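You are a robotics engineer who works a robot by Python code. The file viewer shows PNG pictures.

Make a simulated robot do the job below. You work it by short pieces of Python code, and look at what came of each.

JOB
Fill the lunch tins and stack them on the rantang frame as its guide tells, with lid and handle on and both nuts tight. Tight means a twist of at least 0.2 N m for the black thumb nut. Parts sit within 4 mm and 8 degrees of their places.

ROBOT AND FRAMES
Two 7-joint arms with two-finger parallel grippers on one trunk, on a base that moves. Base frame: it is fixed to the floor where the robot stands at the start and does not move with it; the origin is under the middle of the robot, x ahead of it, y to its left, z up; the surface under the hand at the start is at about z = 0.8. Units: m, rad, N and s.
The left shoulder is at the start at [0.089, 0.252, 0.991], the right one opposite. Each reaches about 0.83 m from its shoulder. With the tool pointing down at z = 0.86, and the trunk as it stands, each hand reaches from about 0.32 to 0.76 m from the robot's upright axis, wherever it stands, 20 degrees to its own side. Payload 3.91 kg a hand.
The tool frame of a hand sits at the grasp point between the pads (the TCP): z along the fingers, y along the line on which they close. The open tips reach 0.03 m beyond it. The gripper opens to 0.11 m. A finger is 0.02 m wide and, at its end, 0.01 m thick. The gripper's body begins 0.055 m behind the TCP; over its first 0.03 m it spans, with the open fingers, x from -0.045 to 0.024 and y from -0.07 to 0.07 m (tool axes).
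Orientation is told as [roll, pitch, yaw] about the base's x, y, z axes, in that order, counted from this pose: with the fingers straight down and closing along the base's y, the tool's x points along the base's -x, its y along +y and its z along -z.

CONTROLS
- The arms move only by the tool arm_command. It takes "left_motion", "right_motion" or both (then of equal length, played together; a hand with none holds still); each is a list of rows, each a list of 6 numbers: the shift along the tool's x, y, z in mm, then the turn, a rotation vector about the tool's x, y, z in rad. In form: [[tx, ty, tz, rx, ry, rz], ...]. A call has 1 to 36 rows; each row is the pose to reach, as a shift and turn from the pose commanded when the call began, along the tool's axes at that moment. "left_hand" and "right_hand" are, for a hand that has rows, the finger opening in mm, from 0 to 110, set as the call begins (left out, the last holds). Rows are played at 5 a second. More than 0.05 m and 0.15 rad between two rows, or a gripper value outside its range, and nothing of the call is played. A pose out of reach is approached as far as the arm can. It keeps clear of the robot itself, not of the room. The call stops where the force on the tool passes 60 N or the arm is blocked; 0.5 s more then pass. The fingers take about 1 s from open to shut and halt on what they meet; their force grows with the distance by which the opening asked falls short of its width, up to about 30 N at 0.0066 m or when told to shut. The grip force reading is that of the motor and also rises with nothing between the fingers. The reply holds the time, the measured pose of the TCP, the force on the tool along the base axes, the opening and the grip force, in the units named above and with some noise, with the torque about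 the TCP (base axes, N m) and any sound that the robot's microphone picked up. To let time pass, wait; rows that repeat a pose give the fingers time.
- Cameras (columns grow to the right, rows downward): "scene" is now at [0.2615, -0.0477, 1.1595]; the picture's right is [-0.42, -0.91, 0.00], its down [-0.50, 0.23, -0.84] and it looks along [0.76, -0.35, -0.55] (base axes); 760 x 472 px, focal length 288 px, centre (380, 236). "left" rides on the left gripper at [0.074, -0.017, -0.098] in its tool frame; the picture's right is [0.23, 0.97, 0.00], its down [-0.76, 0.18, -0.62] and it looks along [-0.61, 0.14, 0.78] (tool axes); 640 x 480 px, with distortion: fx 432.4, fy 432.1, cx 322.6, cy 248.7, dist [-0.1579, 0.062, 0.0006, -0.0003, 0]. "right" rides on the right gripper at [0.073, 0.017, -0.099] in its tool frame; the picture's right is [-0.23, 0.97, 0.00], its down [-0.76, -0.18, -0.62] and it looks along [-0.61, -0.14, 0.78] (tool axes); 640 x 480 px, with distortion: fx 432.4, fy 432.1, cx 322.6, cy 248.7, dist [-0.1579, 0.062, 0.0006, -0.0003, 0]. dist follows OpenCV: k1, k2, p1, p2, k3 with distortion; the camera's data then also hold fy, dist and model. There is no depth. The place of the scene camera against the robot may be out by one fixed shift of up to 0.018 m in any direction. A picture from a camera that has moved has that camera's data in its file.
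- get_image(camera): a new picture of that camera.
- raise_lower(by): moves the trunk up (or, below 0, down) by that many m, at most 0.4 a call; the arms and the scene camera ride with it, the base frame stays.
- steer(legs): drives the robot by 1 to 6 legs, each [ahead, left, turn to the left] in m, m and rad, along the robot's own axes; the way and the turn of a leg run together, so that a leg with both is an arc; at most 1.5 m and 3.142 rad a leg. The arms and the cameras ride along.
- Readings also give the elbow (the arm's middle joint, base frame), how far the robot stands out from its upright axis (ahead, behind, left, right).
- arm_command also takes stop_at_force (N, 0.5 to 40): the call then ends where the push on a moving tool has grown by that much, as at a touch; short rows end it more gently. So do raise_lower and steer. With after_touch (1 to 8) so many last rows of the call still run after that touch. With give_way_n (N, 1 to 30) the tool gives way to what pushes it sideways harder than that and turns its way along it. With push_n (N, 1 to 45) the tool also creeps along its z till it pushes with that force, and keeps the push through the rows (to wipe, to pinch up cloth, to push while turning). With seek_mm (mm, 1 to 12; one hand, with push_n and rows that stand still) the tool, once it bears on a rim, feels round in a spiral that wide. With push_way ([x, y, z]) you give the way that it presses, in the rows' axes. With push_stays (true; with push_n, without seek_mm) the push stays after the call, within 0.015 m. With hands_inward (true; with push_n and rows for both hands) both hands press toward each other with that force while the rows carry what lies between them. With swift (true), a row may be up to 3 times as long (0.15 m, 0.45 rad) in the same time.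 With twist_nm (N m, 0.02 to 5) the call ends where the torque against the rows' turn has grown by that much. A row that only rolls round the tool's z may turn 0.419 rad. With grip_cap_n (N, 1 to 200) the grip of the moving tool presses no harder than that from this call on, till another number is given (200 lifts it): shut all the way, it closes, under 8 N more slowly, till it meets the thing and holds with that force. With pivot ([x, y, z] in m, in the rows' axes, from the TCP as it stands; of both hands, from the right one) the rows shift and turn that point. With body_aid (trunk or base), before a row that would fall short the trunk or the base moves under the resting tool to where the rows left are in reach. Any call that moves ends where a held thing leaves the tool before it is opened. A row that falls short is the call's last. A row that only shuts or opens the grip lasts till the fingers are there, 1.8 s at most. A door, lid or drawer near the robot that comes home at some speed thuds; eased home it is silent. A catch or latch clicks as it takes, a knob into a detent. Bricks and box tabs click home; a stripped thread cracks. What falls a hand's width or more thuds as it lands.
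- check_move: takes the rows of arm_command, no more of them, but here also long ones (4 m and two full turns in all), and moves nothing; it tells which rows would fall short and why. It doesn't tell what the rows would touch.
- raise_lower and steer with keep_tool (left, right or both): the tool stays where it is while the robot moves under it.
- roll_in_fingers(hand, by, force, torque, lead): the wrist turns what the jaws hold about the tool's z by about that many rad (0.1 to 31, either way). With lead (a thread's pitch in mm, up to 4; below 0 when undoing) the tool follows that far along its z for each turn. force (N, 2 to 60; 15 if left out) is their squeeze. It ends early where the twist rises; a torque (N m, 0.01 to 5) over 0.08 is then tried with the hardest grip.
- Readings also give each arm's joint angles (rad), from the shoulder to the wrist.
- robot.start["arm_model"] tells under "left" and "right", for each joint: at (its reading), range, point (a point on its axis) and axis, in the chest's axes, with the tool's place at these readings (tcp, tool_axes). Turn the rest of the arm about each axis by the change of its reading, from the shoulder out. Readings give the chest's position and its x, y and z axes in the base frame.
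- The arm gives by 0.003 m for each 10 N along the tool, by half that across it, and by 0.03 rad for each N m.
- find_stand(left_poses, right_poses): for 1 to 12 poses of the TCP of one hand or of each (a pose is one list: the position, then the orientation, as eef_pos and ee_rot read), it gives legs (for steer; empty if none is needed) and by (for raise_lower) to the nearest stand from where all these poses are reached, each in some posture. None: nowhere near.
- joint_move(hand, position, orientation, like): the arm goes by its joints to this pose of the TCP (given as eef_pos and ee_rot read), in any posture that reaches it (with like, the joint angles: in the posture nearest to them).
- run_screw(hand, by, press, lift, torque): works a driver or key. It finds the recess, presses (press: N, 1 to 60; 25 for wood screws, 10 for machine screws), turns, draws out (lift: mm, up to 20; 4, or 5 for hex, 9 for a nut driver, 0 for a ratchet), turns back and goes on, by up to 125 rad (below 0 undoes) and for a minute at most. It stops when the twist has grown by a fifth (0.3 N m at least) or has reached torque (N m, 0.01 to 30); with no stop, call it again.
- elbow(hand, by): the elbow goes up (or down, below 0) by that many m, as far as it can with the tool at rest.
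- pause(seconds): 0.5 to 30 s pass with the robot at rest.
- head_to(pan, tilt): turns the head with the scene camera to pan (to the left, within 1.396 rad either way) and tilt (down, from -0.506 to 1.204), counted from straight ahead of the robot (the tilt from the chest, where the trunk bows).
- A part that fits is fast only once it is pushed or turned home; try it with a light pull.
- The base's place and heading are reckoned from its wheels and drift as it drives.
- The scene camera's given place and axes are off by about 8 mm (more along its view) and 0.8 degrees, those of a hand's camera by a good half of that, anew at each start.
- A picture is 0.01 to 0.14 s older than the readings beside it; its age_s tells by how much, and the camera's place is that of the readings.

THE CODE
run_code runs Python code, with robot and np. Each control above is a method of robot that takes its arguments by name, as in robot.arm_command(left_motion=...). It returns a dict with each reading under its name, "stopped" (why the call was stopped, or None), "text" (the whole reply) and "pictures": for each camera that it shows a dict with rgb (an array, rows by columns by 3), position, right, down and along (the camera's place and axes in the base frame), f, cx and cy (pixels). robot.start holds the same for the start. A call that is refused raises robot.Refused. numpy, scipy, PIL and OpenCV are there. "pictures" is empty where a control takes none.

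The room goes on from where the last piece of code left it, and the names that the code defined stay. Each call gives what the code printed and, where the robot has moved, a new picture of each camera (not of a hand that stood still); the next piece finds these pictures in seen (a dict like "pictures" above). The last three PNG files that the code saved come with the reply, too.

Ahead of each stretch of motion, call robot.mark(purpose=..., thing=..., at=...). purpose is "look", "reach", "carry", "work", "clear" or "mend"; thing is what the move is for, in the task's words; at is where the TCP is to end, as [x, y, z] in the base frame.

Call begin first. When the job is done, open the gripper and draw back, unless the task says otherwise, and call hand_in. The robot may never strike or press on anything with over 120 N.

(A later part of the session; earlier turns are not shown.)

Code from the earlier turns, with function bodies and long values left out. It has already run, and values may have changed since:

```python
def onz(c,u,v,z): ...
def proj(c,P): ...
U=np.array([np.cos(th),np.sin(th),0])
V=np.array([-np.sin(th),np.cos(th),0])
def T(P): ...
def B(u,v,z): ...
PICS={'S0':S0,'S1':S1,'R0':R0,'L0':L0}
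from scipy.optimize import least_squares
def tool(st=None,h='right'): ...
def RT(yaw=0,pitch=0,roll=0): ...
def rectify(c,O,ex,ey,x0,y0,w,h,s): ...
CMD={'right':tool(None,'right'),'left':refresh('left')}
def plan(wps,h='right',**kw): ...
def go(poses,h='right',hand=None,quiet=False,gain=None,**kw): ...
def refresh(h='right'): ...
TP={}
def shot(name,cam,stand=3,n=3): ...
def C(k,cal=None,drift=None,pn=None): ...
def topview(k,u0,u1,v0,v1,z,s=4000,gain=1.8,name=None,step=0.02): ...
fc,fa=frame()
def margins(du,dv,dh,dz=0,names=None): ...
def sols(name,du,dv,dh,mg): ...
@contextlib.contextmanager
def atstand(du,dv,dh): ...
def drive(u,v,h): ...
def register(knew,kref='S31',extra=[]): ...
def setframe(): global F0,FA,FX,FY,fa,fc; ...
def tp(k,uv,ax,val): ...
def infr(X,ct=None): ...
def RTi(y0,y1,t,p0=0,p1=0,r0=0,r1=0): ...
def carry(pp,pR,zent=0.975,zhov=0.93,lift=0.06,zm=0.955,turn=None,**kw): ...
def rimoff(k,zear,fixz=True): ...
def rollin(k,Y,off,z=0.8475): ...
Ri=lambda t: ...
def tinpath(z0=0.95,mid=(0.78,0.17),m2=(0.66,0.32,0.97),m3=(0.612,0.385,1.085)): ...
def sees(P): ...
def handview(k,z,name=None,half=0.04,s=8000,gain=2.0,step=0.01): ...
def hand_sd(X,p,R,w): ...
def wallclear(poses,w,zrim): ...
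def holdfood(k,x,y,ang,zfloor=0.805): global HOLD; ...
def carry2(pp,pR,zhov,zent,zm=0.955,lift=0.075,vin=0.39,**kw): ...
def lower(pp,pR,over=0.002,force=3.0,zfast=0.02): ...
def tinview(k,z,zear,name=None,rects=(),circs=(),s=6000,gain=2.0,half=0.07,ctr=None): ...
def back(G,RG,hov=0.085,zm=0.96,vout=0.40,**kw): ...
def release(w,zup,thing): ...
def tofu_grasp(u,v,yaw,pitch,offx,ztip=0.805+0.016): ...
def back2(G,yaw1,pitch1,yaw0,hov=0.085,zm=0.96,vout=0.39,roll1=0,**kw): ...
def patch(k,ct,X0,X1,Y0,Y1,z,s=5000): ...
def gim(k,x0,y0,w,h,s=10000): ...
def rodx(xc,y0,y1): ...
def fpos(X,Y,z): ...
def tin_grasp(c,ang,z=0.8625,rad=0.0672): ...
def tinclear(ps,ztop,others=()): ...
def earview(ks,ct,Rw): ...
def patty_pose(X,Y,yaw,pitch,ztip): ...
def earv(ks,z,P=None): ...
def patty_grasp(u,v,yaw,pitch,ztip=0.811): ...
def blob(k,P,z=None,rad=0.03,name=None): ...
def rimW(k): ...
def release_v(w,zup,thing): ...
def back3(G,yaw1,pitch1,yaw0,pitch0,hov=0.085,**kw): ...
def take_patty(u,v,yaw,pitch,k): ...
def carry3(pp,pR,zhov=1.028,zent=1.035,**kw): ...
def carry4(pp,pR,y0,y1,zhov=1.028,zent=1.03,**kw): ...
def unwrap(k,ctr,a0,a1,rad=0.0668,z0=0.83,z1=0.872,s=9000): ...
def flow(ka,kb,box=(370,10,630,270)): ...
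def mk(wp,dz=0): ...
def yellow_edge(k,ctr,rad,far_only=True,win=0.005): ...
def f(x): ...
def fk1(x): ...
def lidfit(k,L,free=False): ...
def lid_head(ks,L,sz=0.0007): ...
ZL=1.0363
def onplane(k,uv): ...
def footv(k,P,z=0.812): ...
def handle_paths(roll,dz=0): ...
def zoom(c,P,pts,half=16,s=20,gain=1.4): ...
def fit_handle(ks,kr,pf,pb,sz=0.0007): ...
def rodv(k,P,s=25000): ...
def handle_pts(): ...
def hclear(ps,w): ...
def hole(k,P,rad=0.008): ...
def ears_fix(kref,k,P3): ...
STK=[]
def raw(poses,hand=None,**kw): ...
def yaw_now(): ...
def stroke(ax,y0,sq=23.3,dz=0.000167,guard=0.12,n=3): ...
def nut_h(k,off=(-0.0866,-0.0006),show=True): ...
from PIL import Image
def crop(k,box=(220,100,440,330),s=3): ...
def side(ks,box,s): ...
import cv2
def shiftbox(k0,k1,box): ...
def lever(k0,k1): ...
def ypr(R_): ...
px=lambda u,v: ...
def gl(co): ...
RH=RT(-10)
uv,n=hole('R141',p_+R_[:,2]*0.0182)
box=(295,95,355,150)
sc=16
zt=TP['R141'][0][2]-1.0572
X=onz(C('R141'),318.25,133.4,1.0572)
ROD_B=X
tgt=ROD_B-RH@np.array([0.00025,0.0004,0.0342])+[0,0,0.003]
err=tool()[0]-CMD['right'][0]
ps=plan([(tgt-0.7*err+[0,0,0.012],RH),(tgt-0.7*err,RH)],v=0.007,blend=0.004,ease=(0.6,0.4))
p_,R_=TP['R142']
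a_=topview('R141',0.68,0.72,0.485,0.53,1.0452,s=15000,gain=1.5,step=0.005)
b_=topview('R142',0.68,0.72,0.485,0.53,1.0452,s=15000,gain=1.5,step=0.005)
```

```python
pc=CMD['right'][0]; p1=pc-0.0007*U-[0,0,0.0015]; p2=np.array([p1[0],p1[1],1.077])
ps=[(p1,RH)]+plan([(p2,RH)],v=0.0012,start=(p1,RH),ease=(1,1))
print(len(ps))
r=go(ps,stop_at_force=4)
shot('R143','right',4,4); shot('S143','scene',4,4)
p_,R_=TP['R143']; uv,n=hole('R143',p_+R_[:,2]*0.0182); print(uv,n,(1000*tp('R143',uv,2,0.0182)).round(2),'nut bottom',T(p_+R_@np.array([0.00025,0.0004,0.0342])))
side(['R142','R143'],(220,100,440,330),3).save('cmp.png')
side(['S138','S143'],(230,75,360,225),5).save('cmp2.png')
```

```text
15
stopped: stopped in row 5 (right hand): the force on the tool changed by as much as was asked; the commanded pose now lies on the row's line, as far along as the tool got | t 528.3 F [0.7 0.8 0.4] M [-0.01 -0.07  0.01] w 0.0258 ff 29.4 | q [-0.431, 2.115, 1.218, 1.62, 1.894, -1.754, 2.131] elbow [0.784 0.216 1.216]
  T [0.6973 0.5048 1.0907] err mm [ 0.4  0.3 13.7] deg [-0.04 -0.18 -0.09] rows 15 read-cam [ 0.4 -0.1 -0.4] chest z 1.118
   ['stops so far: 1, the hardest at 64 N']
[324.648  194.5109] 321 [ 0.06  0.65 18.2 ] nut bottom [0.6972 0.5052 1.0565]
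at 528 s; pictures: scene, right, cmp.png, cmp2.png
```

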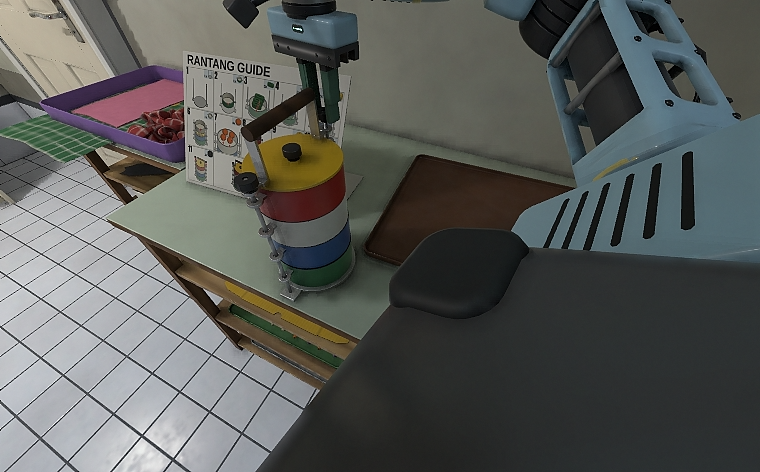

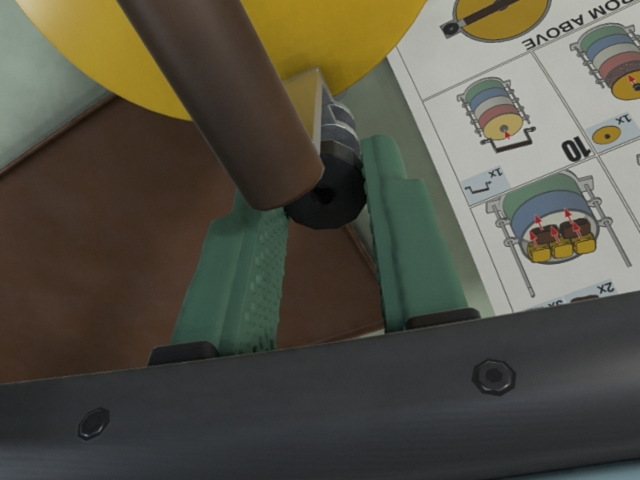

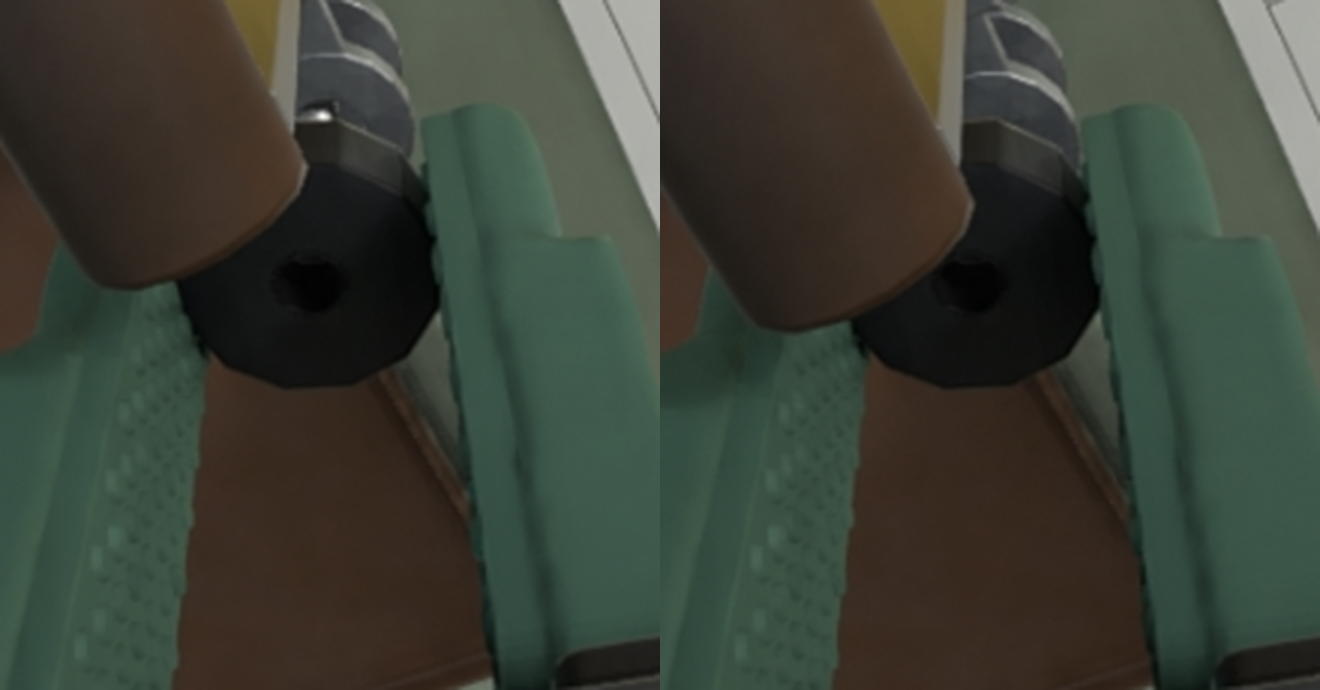

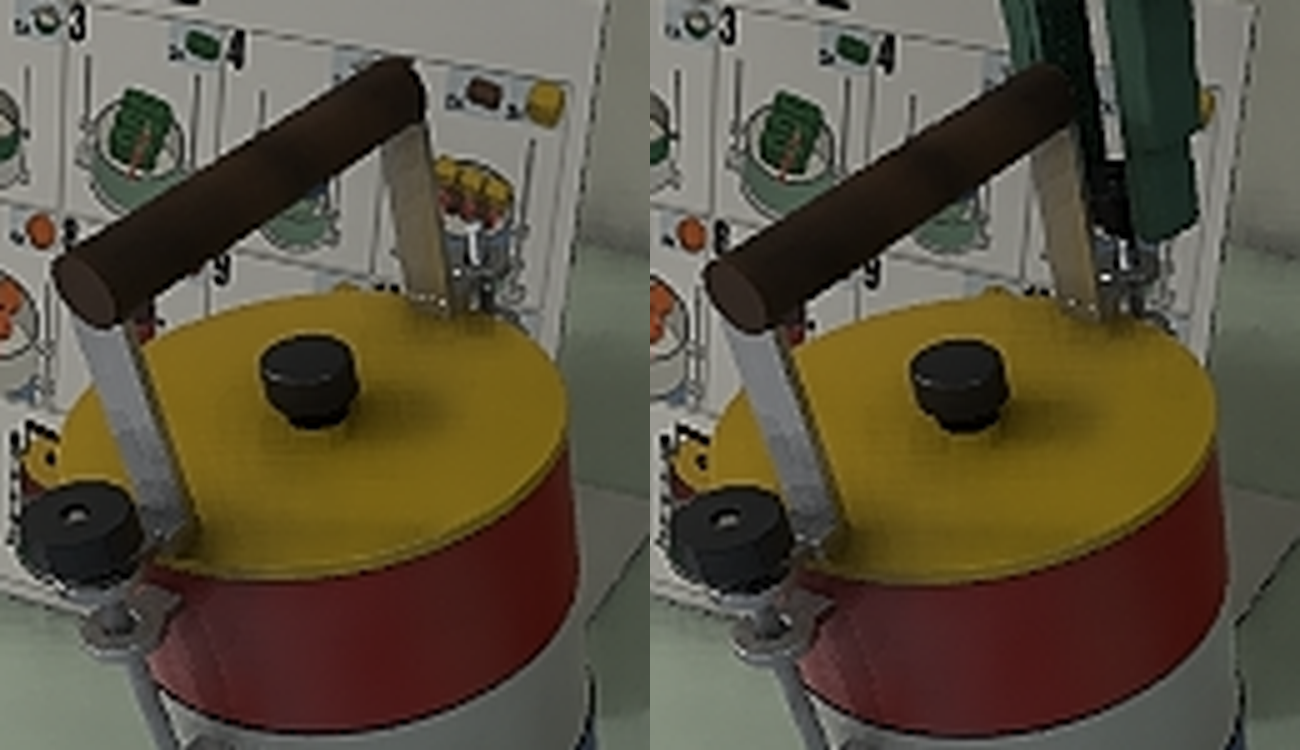

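```python
def reg2(k0,k1,u0,u1,v0,v1,z,mask=None,s=12000):
    a_=rectify(C(k0),B(u1,v1,z),-V,-U,0,0,v1-v0,u1-u0,s).astype(np.float32).mean(2)
    m=0.003; b_=rectify(C(k1),B(u1+m,v1+m,z),-V,-U,0,0,v1-v0+2*m,u1-u0+2*m,s).astype(np.float32).mean(2)
    res=cv2.matchTemplate(b_,a_,cv2.TM_CCOEFF_NORMED); _,mx,_,loc=cv2.minMaxLoc(res)
    return np.array([-(loc[1]/s-m),-(loc[0]/s-m)])*1000,mx
for z in (1.043,1.0452,1.047):
    print(z,[ (k1,)+tuple(np.round(x,2) for x in reg2('R141',k1,0.6865,0.6935,0.510,0.519,z)) for k1 in ('R142','R143')])
ims_=[topview(k,0.675,0.72,0.495,0.525,1.0452,s=15000,gain=1.5,step=0.005) for k in ('R141','R142','R143')]
Image.fromarray(np.hstack(ims_)).save('cmp.png')
for k in ('R141','R142','R143'):
    L=np.array([fc[0]+0.001,fc[1],ZL]); c=C(k)
    for w_ in (0.005,0.003):
        e=yellow_edge(k,L,0.0709,win=w_)
        f=lambda x:(np.linalg.norm(np.array([onz(c,u,v,ZL+0.0005) for u,v in e])[:,:2]-x[:2],axis=1)-0.0709)/0.0003
        L[:2]=least_squares(f,L[:2],loss='cauchy',x_scale=0.001).x
    print(k,T(L),len(e),'tcp',T(TP[k][0]))
print(T(CMD['right'][0]))
```

```text
1.043 [('R142', array([ 1.08, -0.  ]), np.float64(0.91)), ('R143', array([1.  , 0.17]), np.float64(0.88))]
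1.0452 [('R142', array([ 0.92, -0.08]), np.float64(0.92)), ('R143', array([0.83, 0.17]), np.float64(0.89))]
1.047 [('R142', array([ 0.75, -0.17]), np.float64(0.93)), ('R143', array([0.67, 0.17]), np.float64(0.9))]
R141 [0.6113 0.5064 1.0363] 22 tcp [0.6978 0.5072 1.1192]
R142 [0.6123 0.5062 1.0363] 23 tcp [0.6983 0.5048 1.0944]
R143 [0.6121 0.5063 1.0363] 21 tcp [0.6973 0.5048 1.0907]
[0.6968 0.5044 1.0906]
at 528 s; pictures: cmp.png
```

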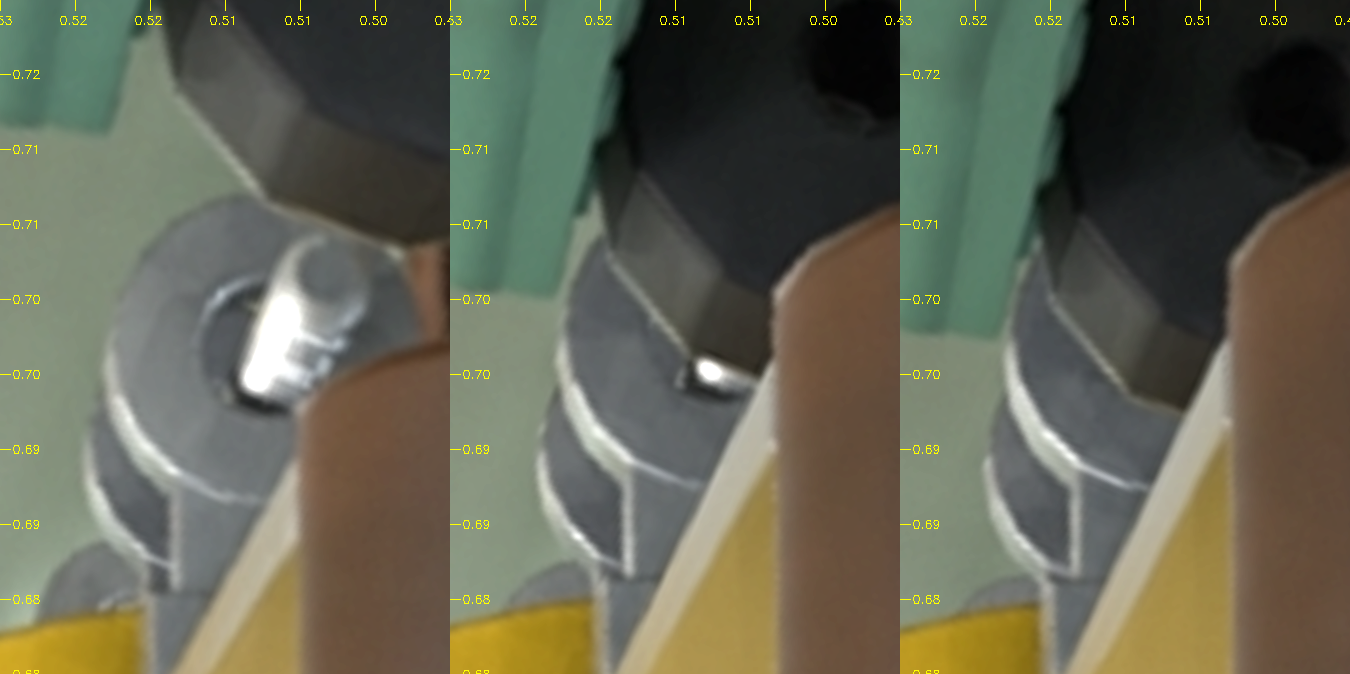

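```python
pc=CMD['right'][0]; p1=pc+0.0008*U+0.0003*V; p2=np.array([p1[0],p1[1],1.077])
ps=[(p1,RH)]+plan([(p2,RH)],v=0.0012,start=(p1,RH),ease=(0.5,1))
r=go(ps,stop_at_force=4.5)
shot('R144','right',4,4)
p_,R_=TP['R144']; print('nut bottom',T(p_+R_@np.array([0.00025,0.0004,0.0342])),T(CMD['right'][0]))
side(['R143','R144'],(220,100,440,330),3).save('cmp.png')
```

```text
stopped: stopped in row 13 (right hand): the force on the tool changed by as much as was asked; the commanded pose now lies on the row's line, as far along as the tool got | t 531.4 F [0.4 0.8 1. ] M [ 0.   -0.01 -0.04] w 0.0258 ff 30.1 | q [-0.442, 2.108, 1.206, 1.632, 1.887, -1.733, 2.131] elbow [0.785 0.216 1.212]
  T [0.698  0.5055 1.0804] err mm [0.4 0.8 3.4] deg [-0.14 -0.16 -0.09] rows 13 read-cam [-0.6 -0.3  0.5] chest z 1.118
   ['stops so far: 1, the hardest at 64 N']
nut bottom [0.6979 0.5058 1.0462] [0.6976 0.5047 1.0806]
at 531 s; pictures: scene, right, cmp.png
```

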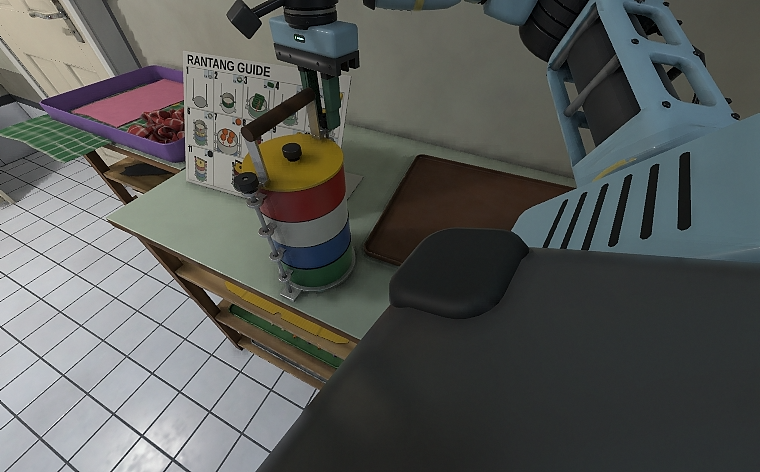

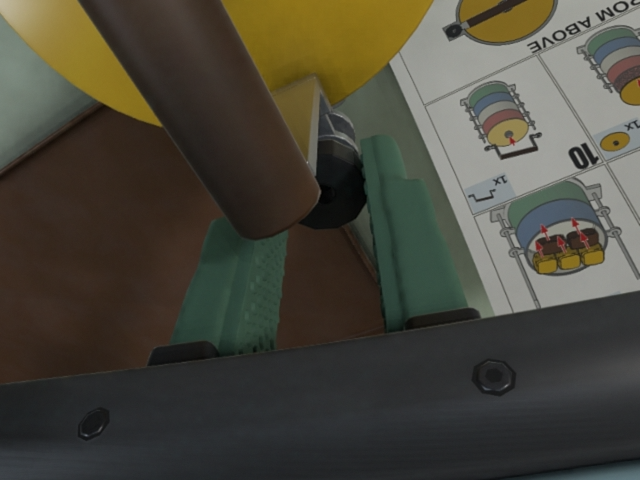

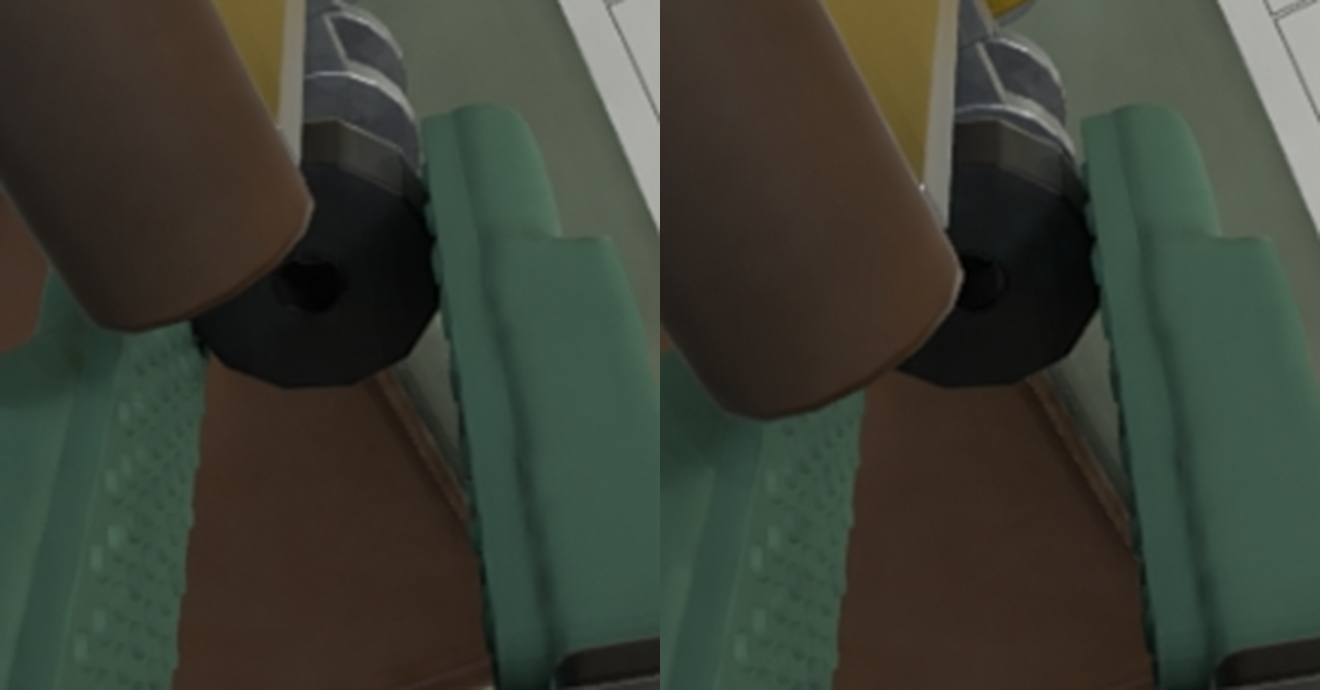

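```python
pc=CMD['right'][0]; AXB=pc+RH@np.array([0.00015,0.0003,0])
robot.mark(purpose='work',thing='second thumb nut',at=[float(x) for x in (AXB[0],AXB[1],1.076)])
ps=[(pc+(AXB-pc)*i/3-[0,0,0.0006],RT(-10-20*i/3)) for i in (1,2,3)]
r=go(ps,twist_nm=0.15)
STK.clear()
if not r['stopped']:
    for i in range(2):
        r=stroke(AXB,0)
        if r['stopped'] or abs(r['right_ft_torque'][2])>0.1: print(r['text']); break
refresh(); shot('R145','right',4); shot('S145','scene',4,4)
print(lever('S132','S145'))
crop('R145',(220,100,440,330),4).save('cmp.png')
nut_h('R145',off=(0.0856,-0.0006))
```

```text
stopped: None | t 532.3 F [ 0.6 -0.2  0.3] M [-0.02 -0.01  0.06] w 0.0258 ff 30.4 | q [-0.41, 2.115, 1.161, 1.63, 1.904, -1.716, 2.47] elbow [0.784 0.213 1.219]
  T [0.6979 0.5055 1.0808] err mm [0.3 0.5 0.9] deg [-0.21 -0.11  0.08] rows 3 read-cam [-0.4 -0.2  0.1] chest z 1.118
   ['stops so far: 1, the hardest at 64 N']
1 None t 535.2 Mz 0.03 F [1.0, 0.3, 1.3] ff 12.0 w 0.0264 z 1.0802 yaw -30.1 []
2 None t 538.1 Mz 0.05 F [-0.4, -0.2, 0.2] ff 10.9 w 0.0262 z 1.0799 yaw -29.9 []
[-0.38 -1.28]
R145 nut top over lid mm 25.64 hole px [323.2 193.5] 255 lid [0.6125 0.5067 1.0363] 8 miss 0.56
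at 538 s; pictures: scene, right, cmp.png
```

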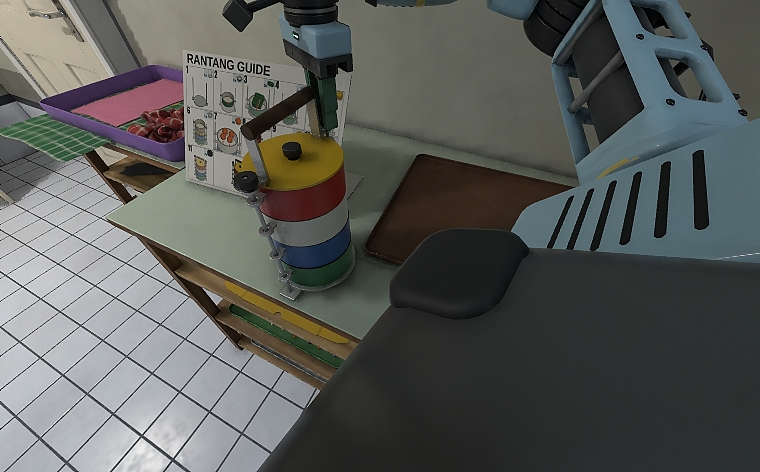

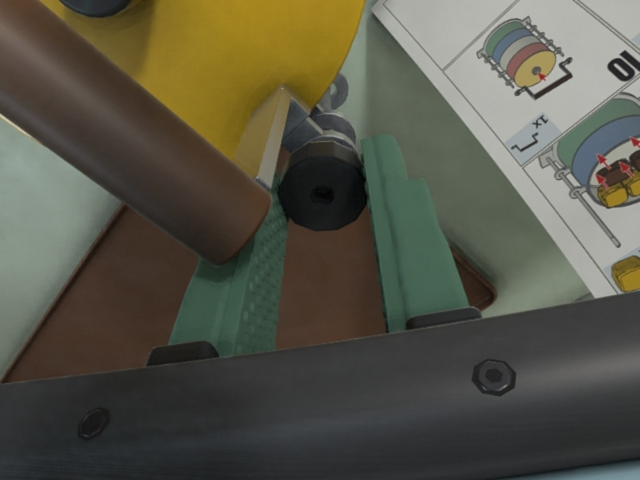

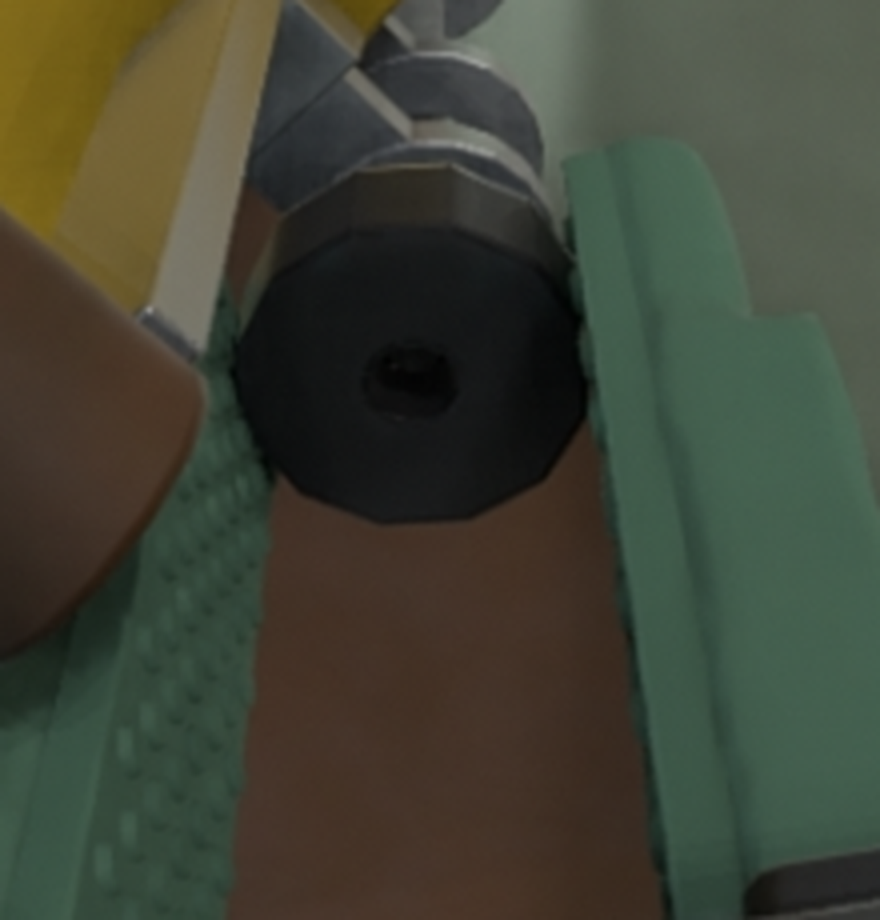

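```python
for i in range(8):
    r=stroke(AXB,0)
    if r['stopped'] or abs(r['right_ft_torque'][2])>0.1: print(r['text']); break
refresh(); shot('R146','right',4); shot('S146','scene',4,4)
print(lever('S132','S146'))
side(['R145','R146'],(220,100,440,330),3).save('cmp.png')
nut_h('R146',off=(0.0856,-0.0006))
```

```text
3 None t 541.1 Mz 0.04 F [0.1, -0.1, 0.3] ff 11.3 w 0.0263 z 1.0791 yaw -30.1 []
4 None t 544.0 Mz 0.04 F [0.0, 0.1, 0.1] ff 11.2 w 0.026 z 1.0793 yaw -29.9 []
5 None t 546.8 Mz 0.03 F [-0.3, 0.3, 0.0] ff 11.4 w 0.0264 z 1.0792 yaw -29.9 []
6 None t 549.6 Mz -0.03 F [0.0, 1.2, -0.4] ff 11.9 w 0.0263 z 1.0797 yaw -29.9 []
7 None t 552.7 Mz 0.04 F [-0.5, -0.5, 0.2] ff 12.0 w 0.0261 z 1.0786 yaw -30.0 []
8 None t 555.7 Mz 0.05 F [-0.6, -0.2, -0.2] ff 11.8 w 0.0262 z 1.0786 yaw -29.8 []
9 None t 558.7 Mz 0.03 F [-0.1, -0.2, 0.5] ff 11.2 w 0.0263 z 1.0784 yaw -29.8 []
10 None t 561.9 Mz 0.04 F [1.6, 0.6, 0.2] ff 11.6 w 0.026 z 1.077 yaw -30.2 []
[-0.04 -0.37]
R146 nut top over lid mm 25.32 hole px [323.5 196.4] 214 lid [0.6126 0.5073 1.0363] 8 miss 0.6
at 562 s; pictures: scene, cmp.png
```

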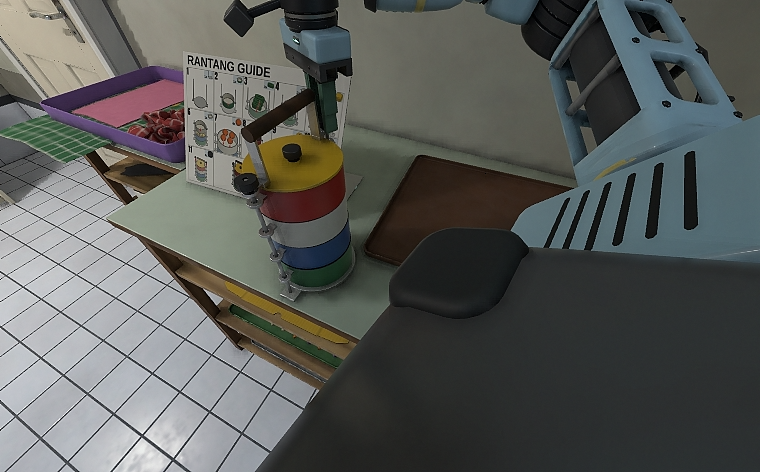

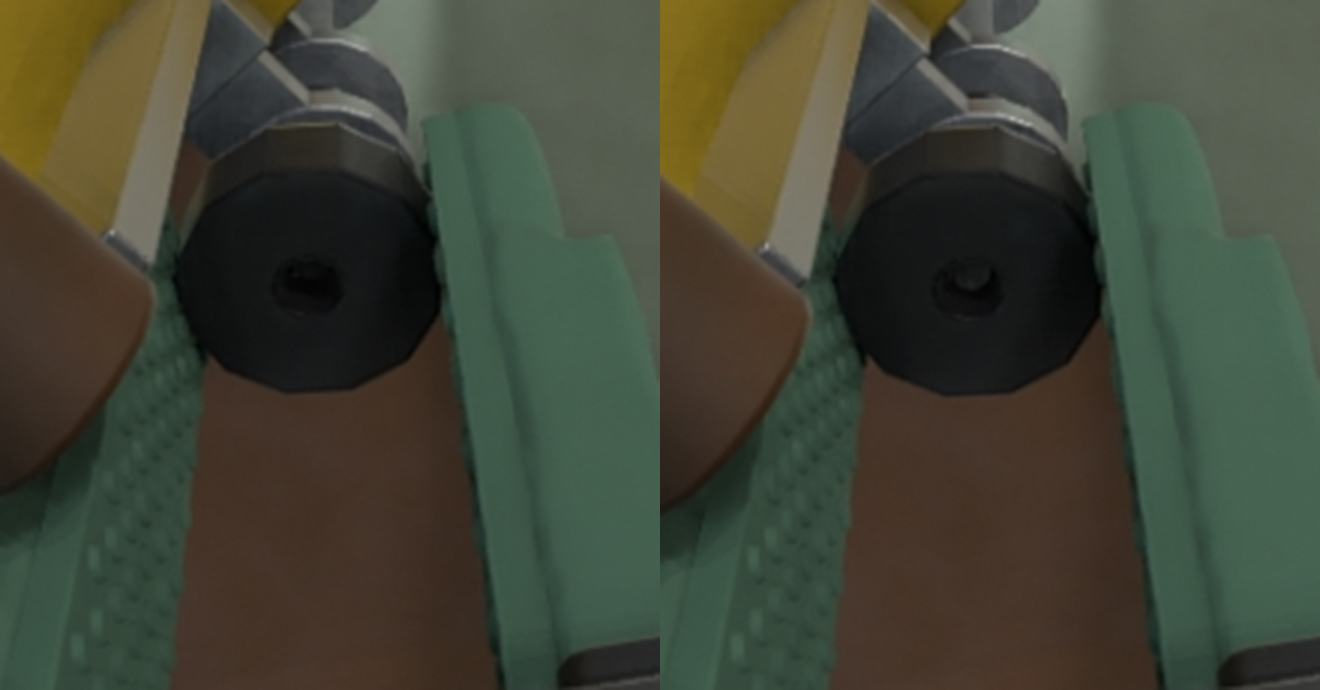

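```python
for i in range(8):
    r=stroke(AXB,0,n=3 if i<5 else 4)
    if r['stopped'] or abs(r['right_ft_torque'][2])>0.1: print(r['text']); break
refresh(); shot('R147','right',4); shot('S147','scene',4,4)
print(lever('S132','S147'))
side(['R146','R147'],(220,100,440,330),3).save('cmp.png')
side(['S132','S147'],(230,75,360,225),5).save('cmp2.png')
nut_h('R147',off=(0.0856,-0.0006))
```

```text
11 None t 565.0 Mz 0.06 F [0.6, -0.2, 0.2] ff 11.6 w 0.0262 z 1.0768 yaw -30.2 []
12 None t 567.9 Mz 0.0 F [-0.3, -0.1, -0.6] ff 11.6 w 0.0261 z 1.077 yaw -30.1 []
13 None t 570.7 Mz -0.05 F [0.5, -0.1, 0.6] ff 12.0 w 0.0265 z 1.0787 yaw -29.9 []
14 None t 573.5 Mz 0.04 F [0.2, 0.3, 0.4] ff 11.9 w 0.026 z 1.0782 yaw -30.1 []
15 None t 576.6 Mz 0.01 F [-0.2, 0.5, 0.5] ff 12.1 w 0.0262 z 1.0772 yaw -30.2 []
16 None t 579.5 Mz -0.03 F [0.5, -0.2, -0.8] ff 11.3 w 0.0262 z 1.0768 yaw -29.9 []
17 None t 582.7 Mz 0.03 F [-0.4, 0.3, -0.3] ff 11.5 w 0.0264 z 1.0769 yaw -30.2 []
18 None t 585.8 Mz 0.02 F [0.4, 0.5, -0.1] ff 11.5 w 0.0261 z 1.0768 yaw -30.2 []
[-0. -0.]
R147 nut top over lid mm 24.11 hole px [322.  197.4] 209 lid [0.6131 0.5064 1.0363] 8 miss 0.51
at 586 s; pictures: scene, cmp.png, cmp2.png
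```

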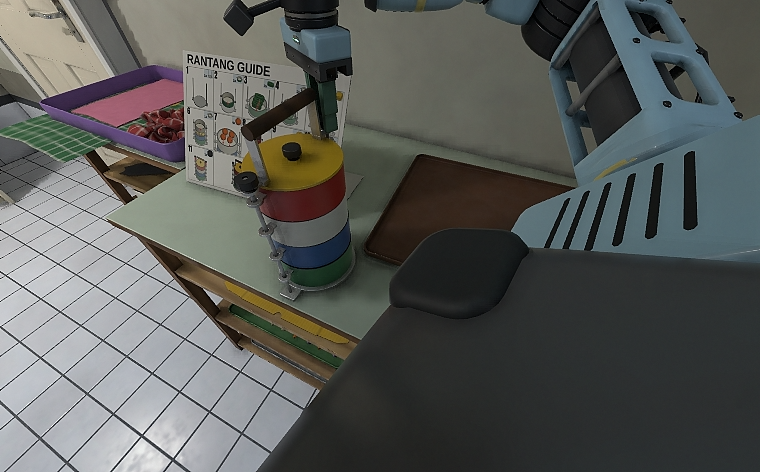

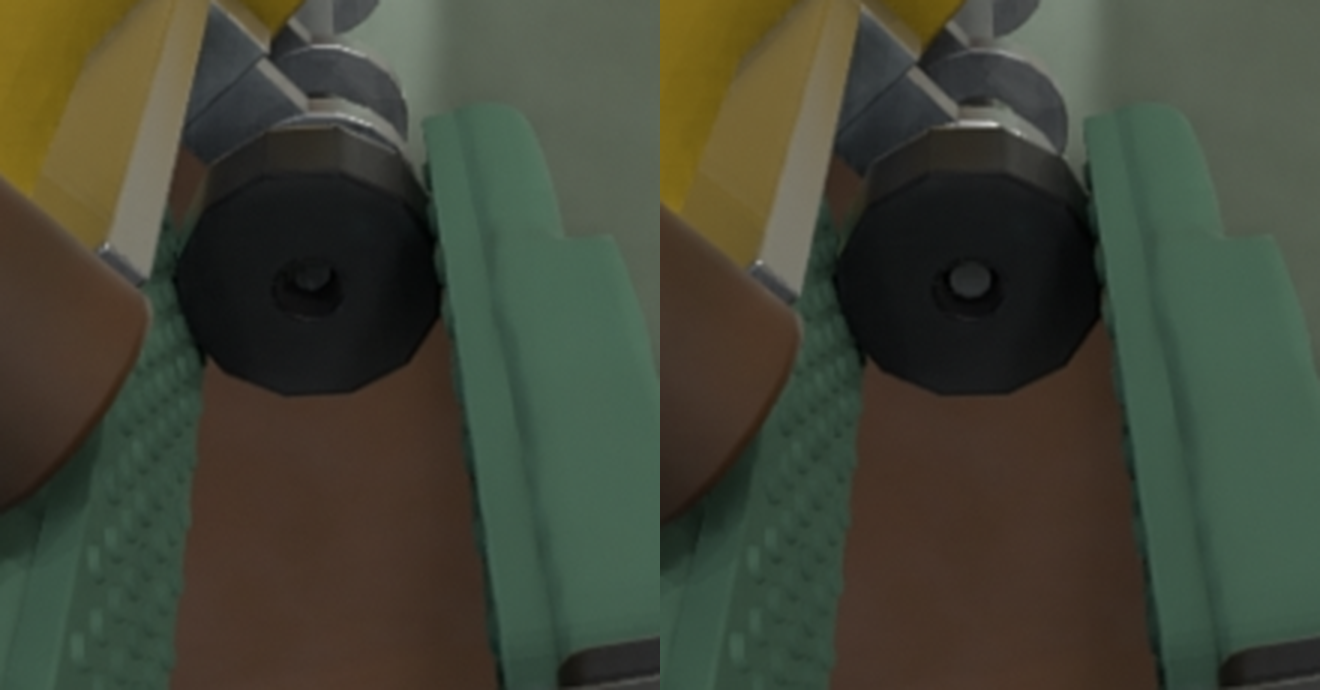

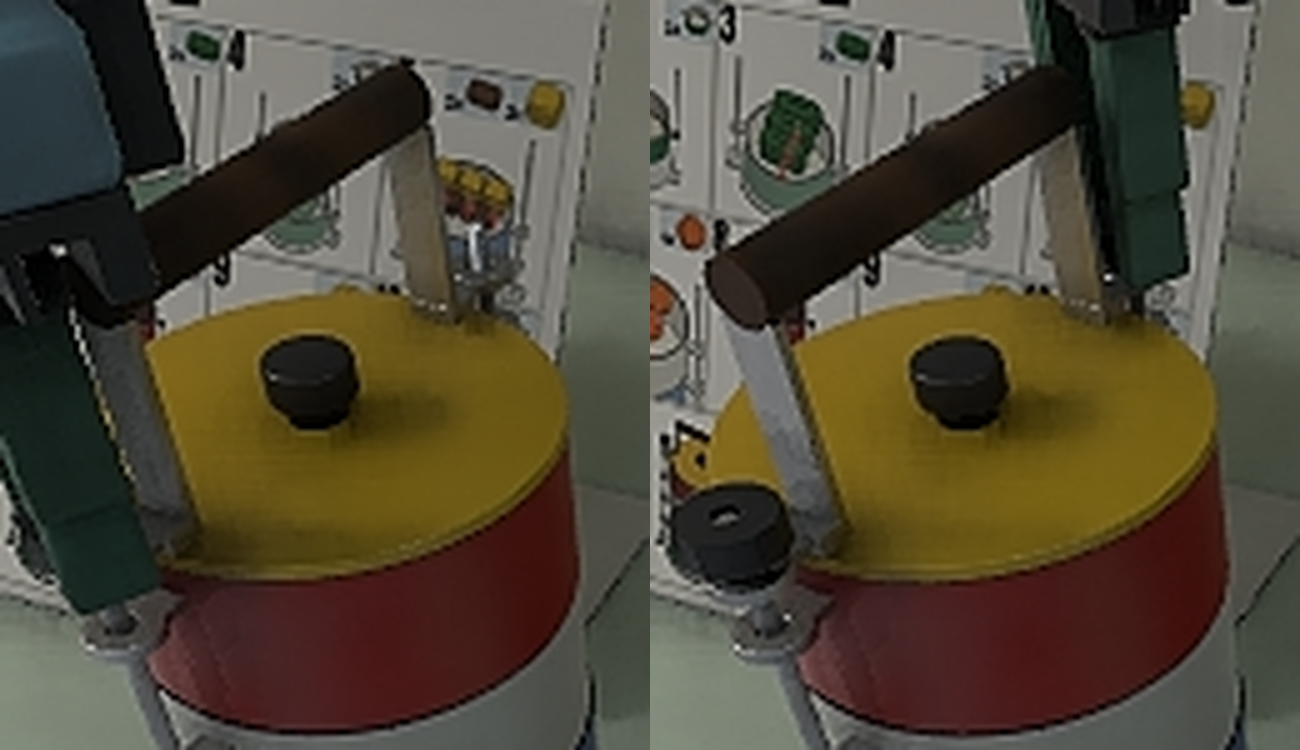

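```python
for i in range(6):
    r=stroke(AXB,0,n=5,dz=0.00012)
    if r['stopped'] or abs(r['right_ft_torque'][2])>0.1: print(r['text']); break
refresh(); shot('R148','right',4); shot('S148','scene',4,4)
print(lever('S132','S148'))
side(['R147','R148'],(220,100,440,330),3).save('cmp.png')
side(['S147','S148'],(230,75,360,225),5).save('cmp2.png')
nut_h('R148',off=(0.0856,-0.0006))
```

```text
19 None t 589.9 Mz -0.05 F [-1.1, -1.1, 0.3] ff 11.2 w 0.0263 z 1.0768 yaw -30.2 []
20 None t 593.5 Mz 0.03 F [0.4, 0.4, 0.5] ff 11.6 w 0.0263 z 1.0779 yaw -29.9 []
21 None t 597.2 Mz 0.05 F [0.5, 0.8, 0.8] ff 11.2 w 0.0262 z 1.0749 yaw -30.0 []
22 None t 600.7 Mz 0.08 F [0.4, 0.4, -1.3] ff 11.4 w 0.0263 z 1.0749 yaw -30.2 []
23 None t 605.2 Mz 0.09 F [1.2, -1.1, 0.4] ff 12.4 w 0.0266 z 1.0752 yaw -30.1 []
24 stopped in row 6 (right hand): the torque grew by the amount asked; the commanded pose is now the measured one t 609.9 Mz -0.08 F [-0.4, -1.0, 0.8] ff 11.8 w 0.0263 z 1.0749 yaw -16.3 []
time: 609.9
left_eef_pos: [0.4632, 0.4777, 1.1968]
left_ee_rot: [0.001, 0.001, 0.961]
left_force: [-0.8, -0.2, 0.3]
left_ft_torque: [0.02, -0.02, 0.0]
left_grip_width: 0.1101
left_finger_force: 0.2
left_joint angles: [2.531, 0.291, -1.414, 1.182, 1.888, -1.984, 0.993]
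left_elbow: [0.1863, 0.4568, 1.2518]
right_eef_pos: [0.8457, 0.1691, 1.0749]
right_ee_rot: [0.001, -0.002, -0.713]
right_force: [-0.4, -1.0, 0.8]
right_ft_torque: [-0.04, 0.0, -0.08]
right_grip_width: 0.0263
right_finger_force: 11.8
right_joint angles: [-0.433, 2.107, 1.182, 1.639, 1.89, -1.714, 2.238]
right_elbow: [0.8044, -0.1323, 1.2092]
right joints allow a turn about the tool's z of: [0.698, -5.236]
trunk travel left (down, up): [-0.373, 0.142]
robot x, y, heading: [0.2381, -0.0226, 0.96]
stands out: [0.589, 0.3, 0.393, 0.598]
chest position: [0.2687, 0.0204, 1.1178]
chest axes: [[0.5007, 0.7156, -0.487], [-0.8193, 0.5733, 0.0], [0.2792, 0.399, 0.8734]]
head pan, tilt: [-0.932, 0.822]
stops so far: 1, the hardest at 64 N
stopped in row 6 (right hand): the torque grew by the amount asked; the commanded pose is now the measured one
[0.13 0.79]
R148 nut top over lid mm 22.39 hole px [331.3 196.4] 533 lid [0.6123 0.5063 1.0363] 17 miss 2.3
at 610 s; pictures: scene, right, cmp.png, cmp2.png
```

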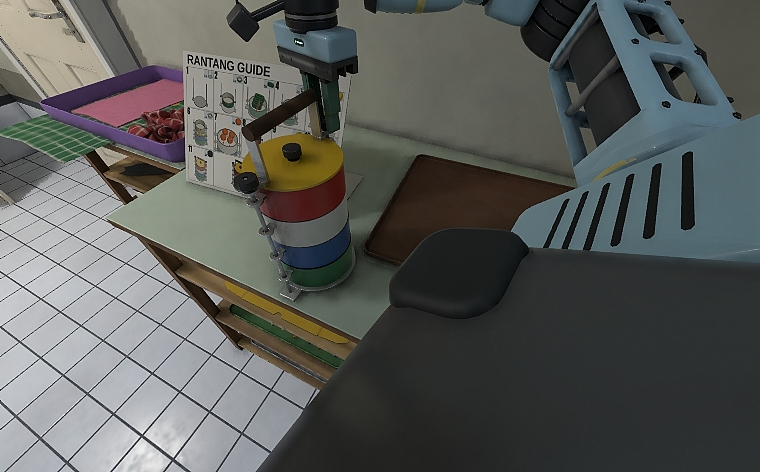

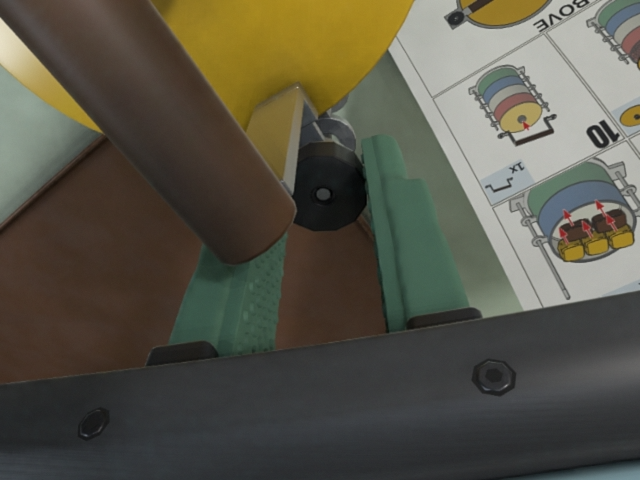

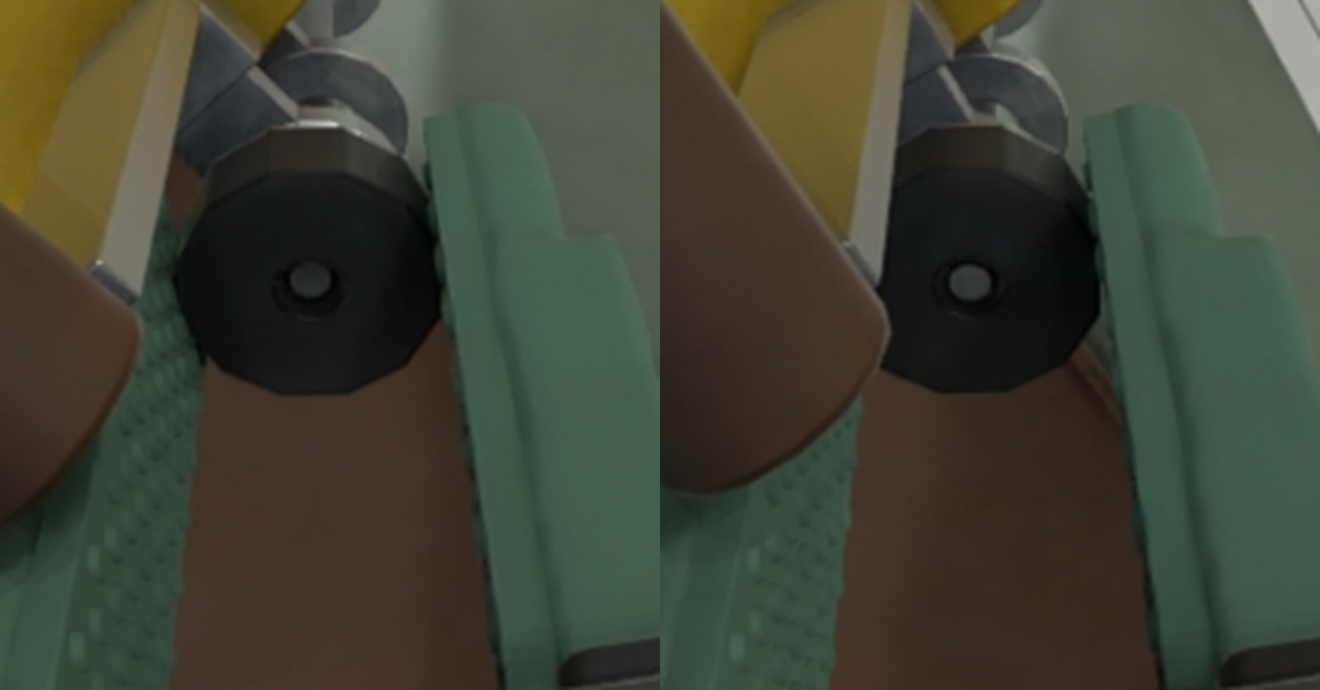

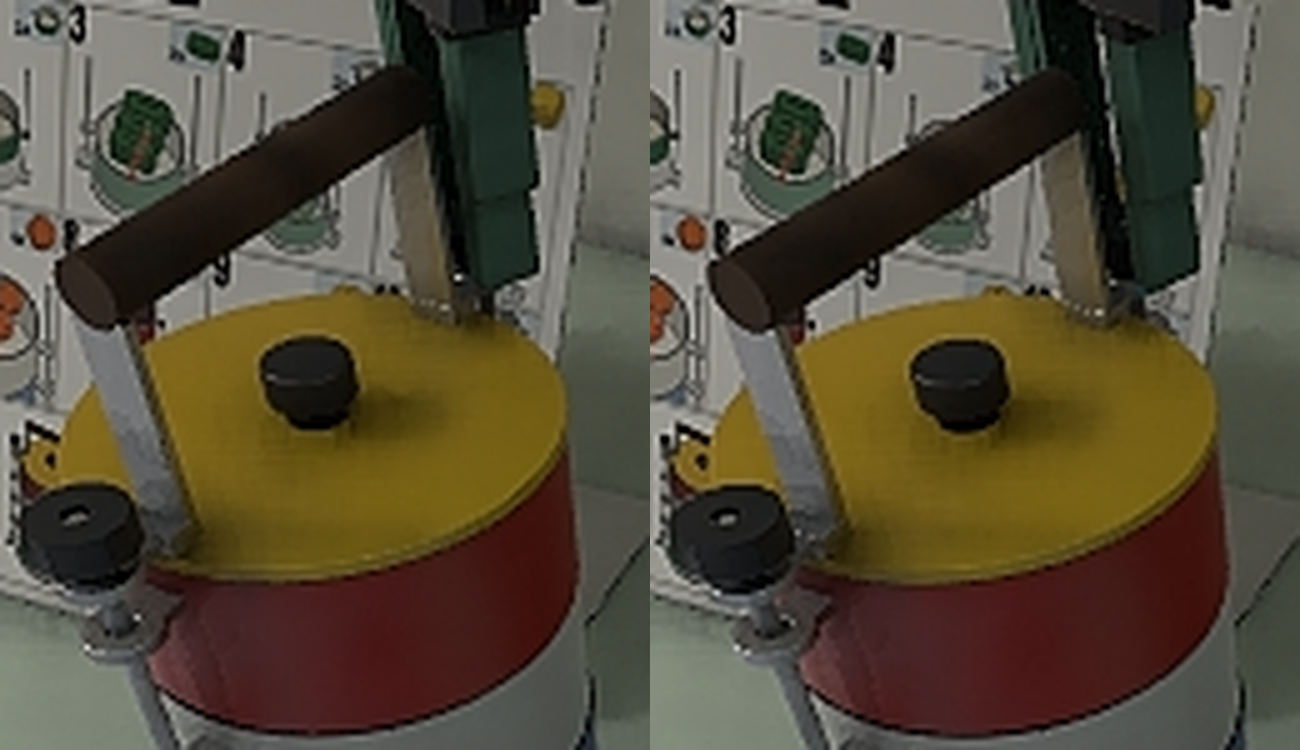

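```python
print(CMD['right'][0],ypr(CMD['right'][1]))
p_,R_=refresh(); CMD['right']=(np.array([AXB[0],AXB[1],p_[2]])*0.5+p_*0.5,R_)
print(T(CMD['right'][0]),ypr(R_),T(AXB))
r=stroke(AXB,0,sq=19,n=6,dz=0.0,guard=0.28)
refresh(); shot('R149','right',4); shot('S149','scene',4,4)
print(lever('S132','S149'))
side(['R147','R149'],(220,60,440,330),3).save('cmp.png')
side(['S147','S149'],(230,75,360,305),5).save('cmp2.png')
```

```text
[0.8445 0.1688 1.0763] [30.  0.  0.]
[0.6977 0.5052 1.0757] [-16.3   0.1  -0. ] [0.6975 0.505  1.0806]
25 None t 614.4 Mz 0.16 F [0.0, 0.1, 0.2] ff 29.6 w 0.0253 z 1.0766 yaw -29.7 []
[ 0.2  -0.39]
at 614 s; pictures: scene, right, cmp.png, cmp2.png
```

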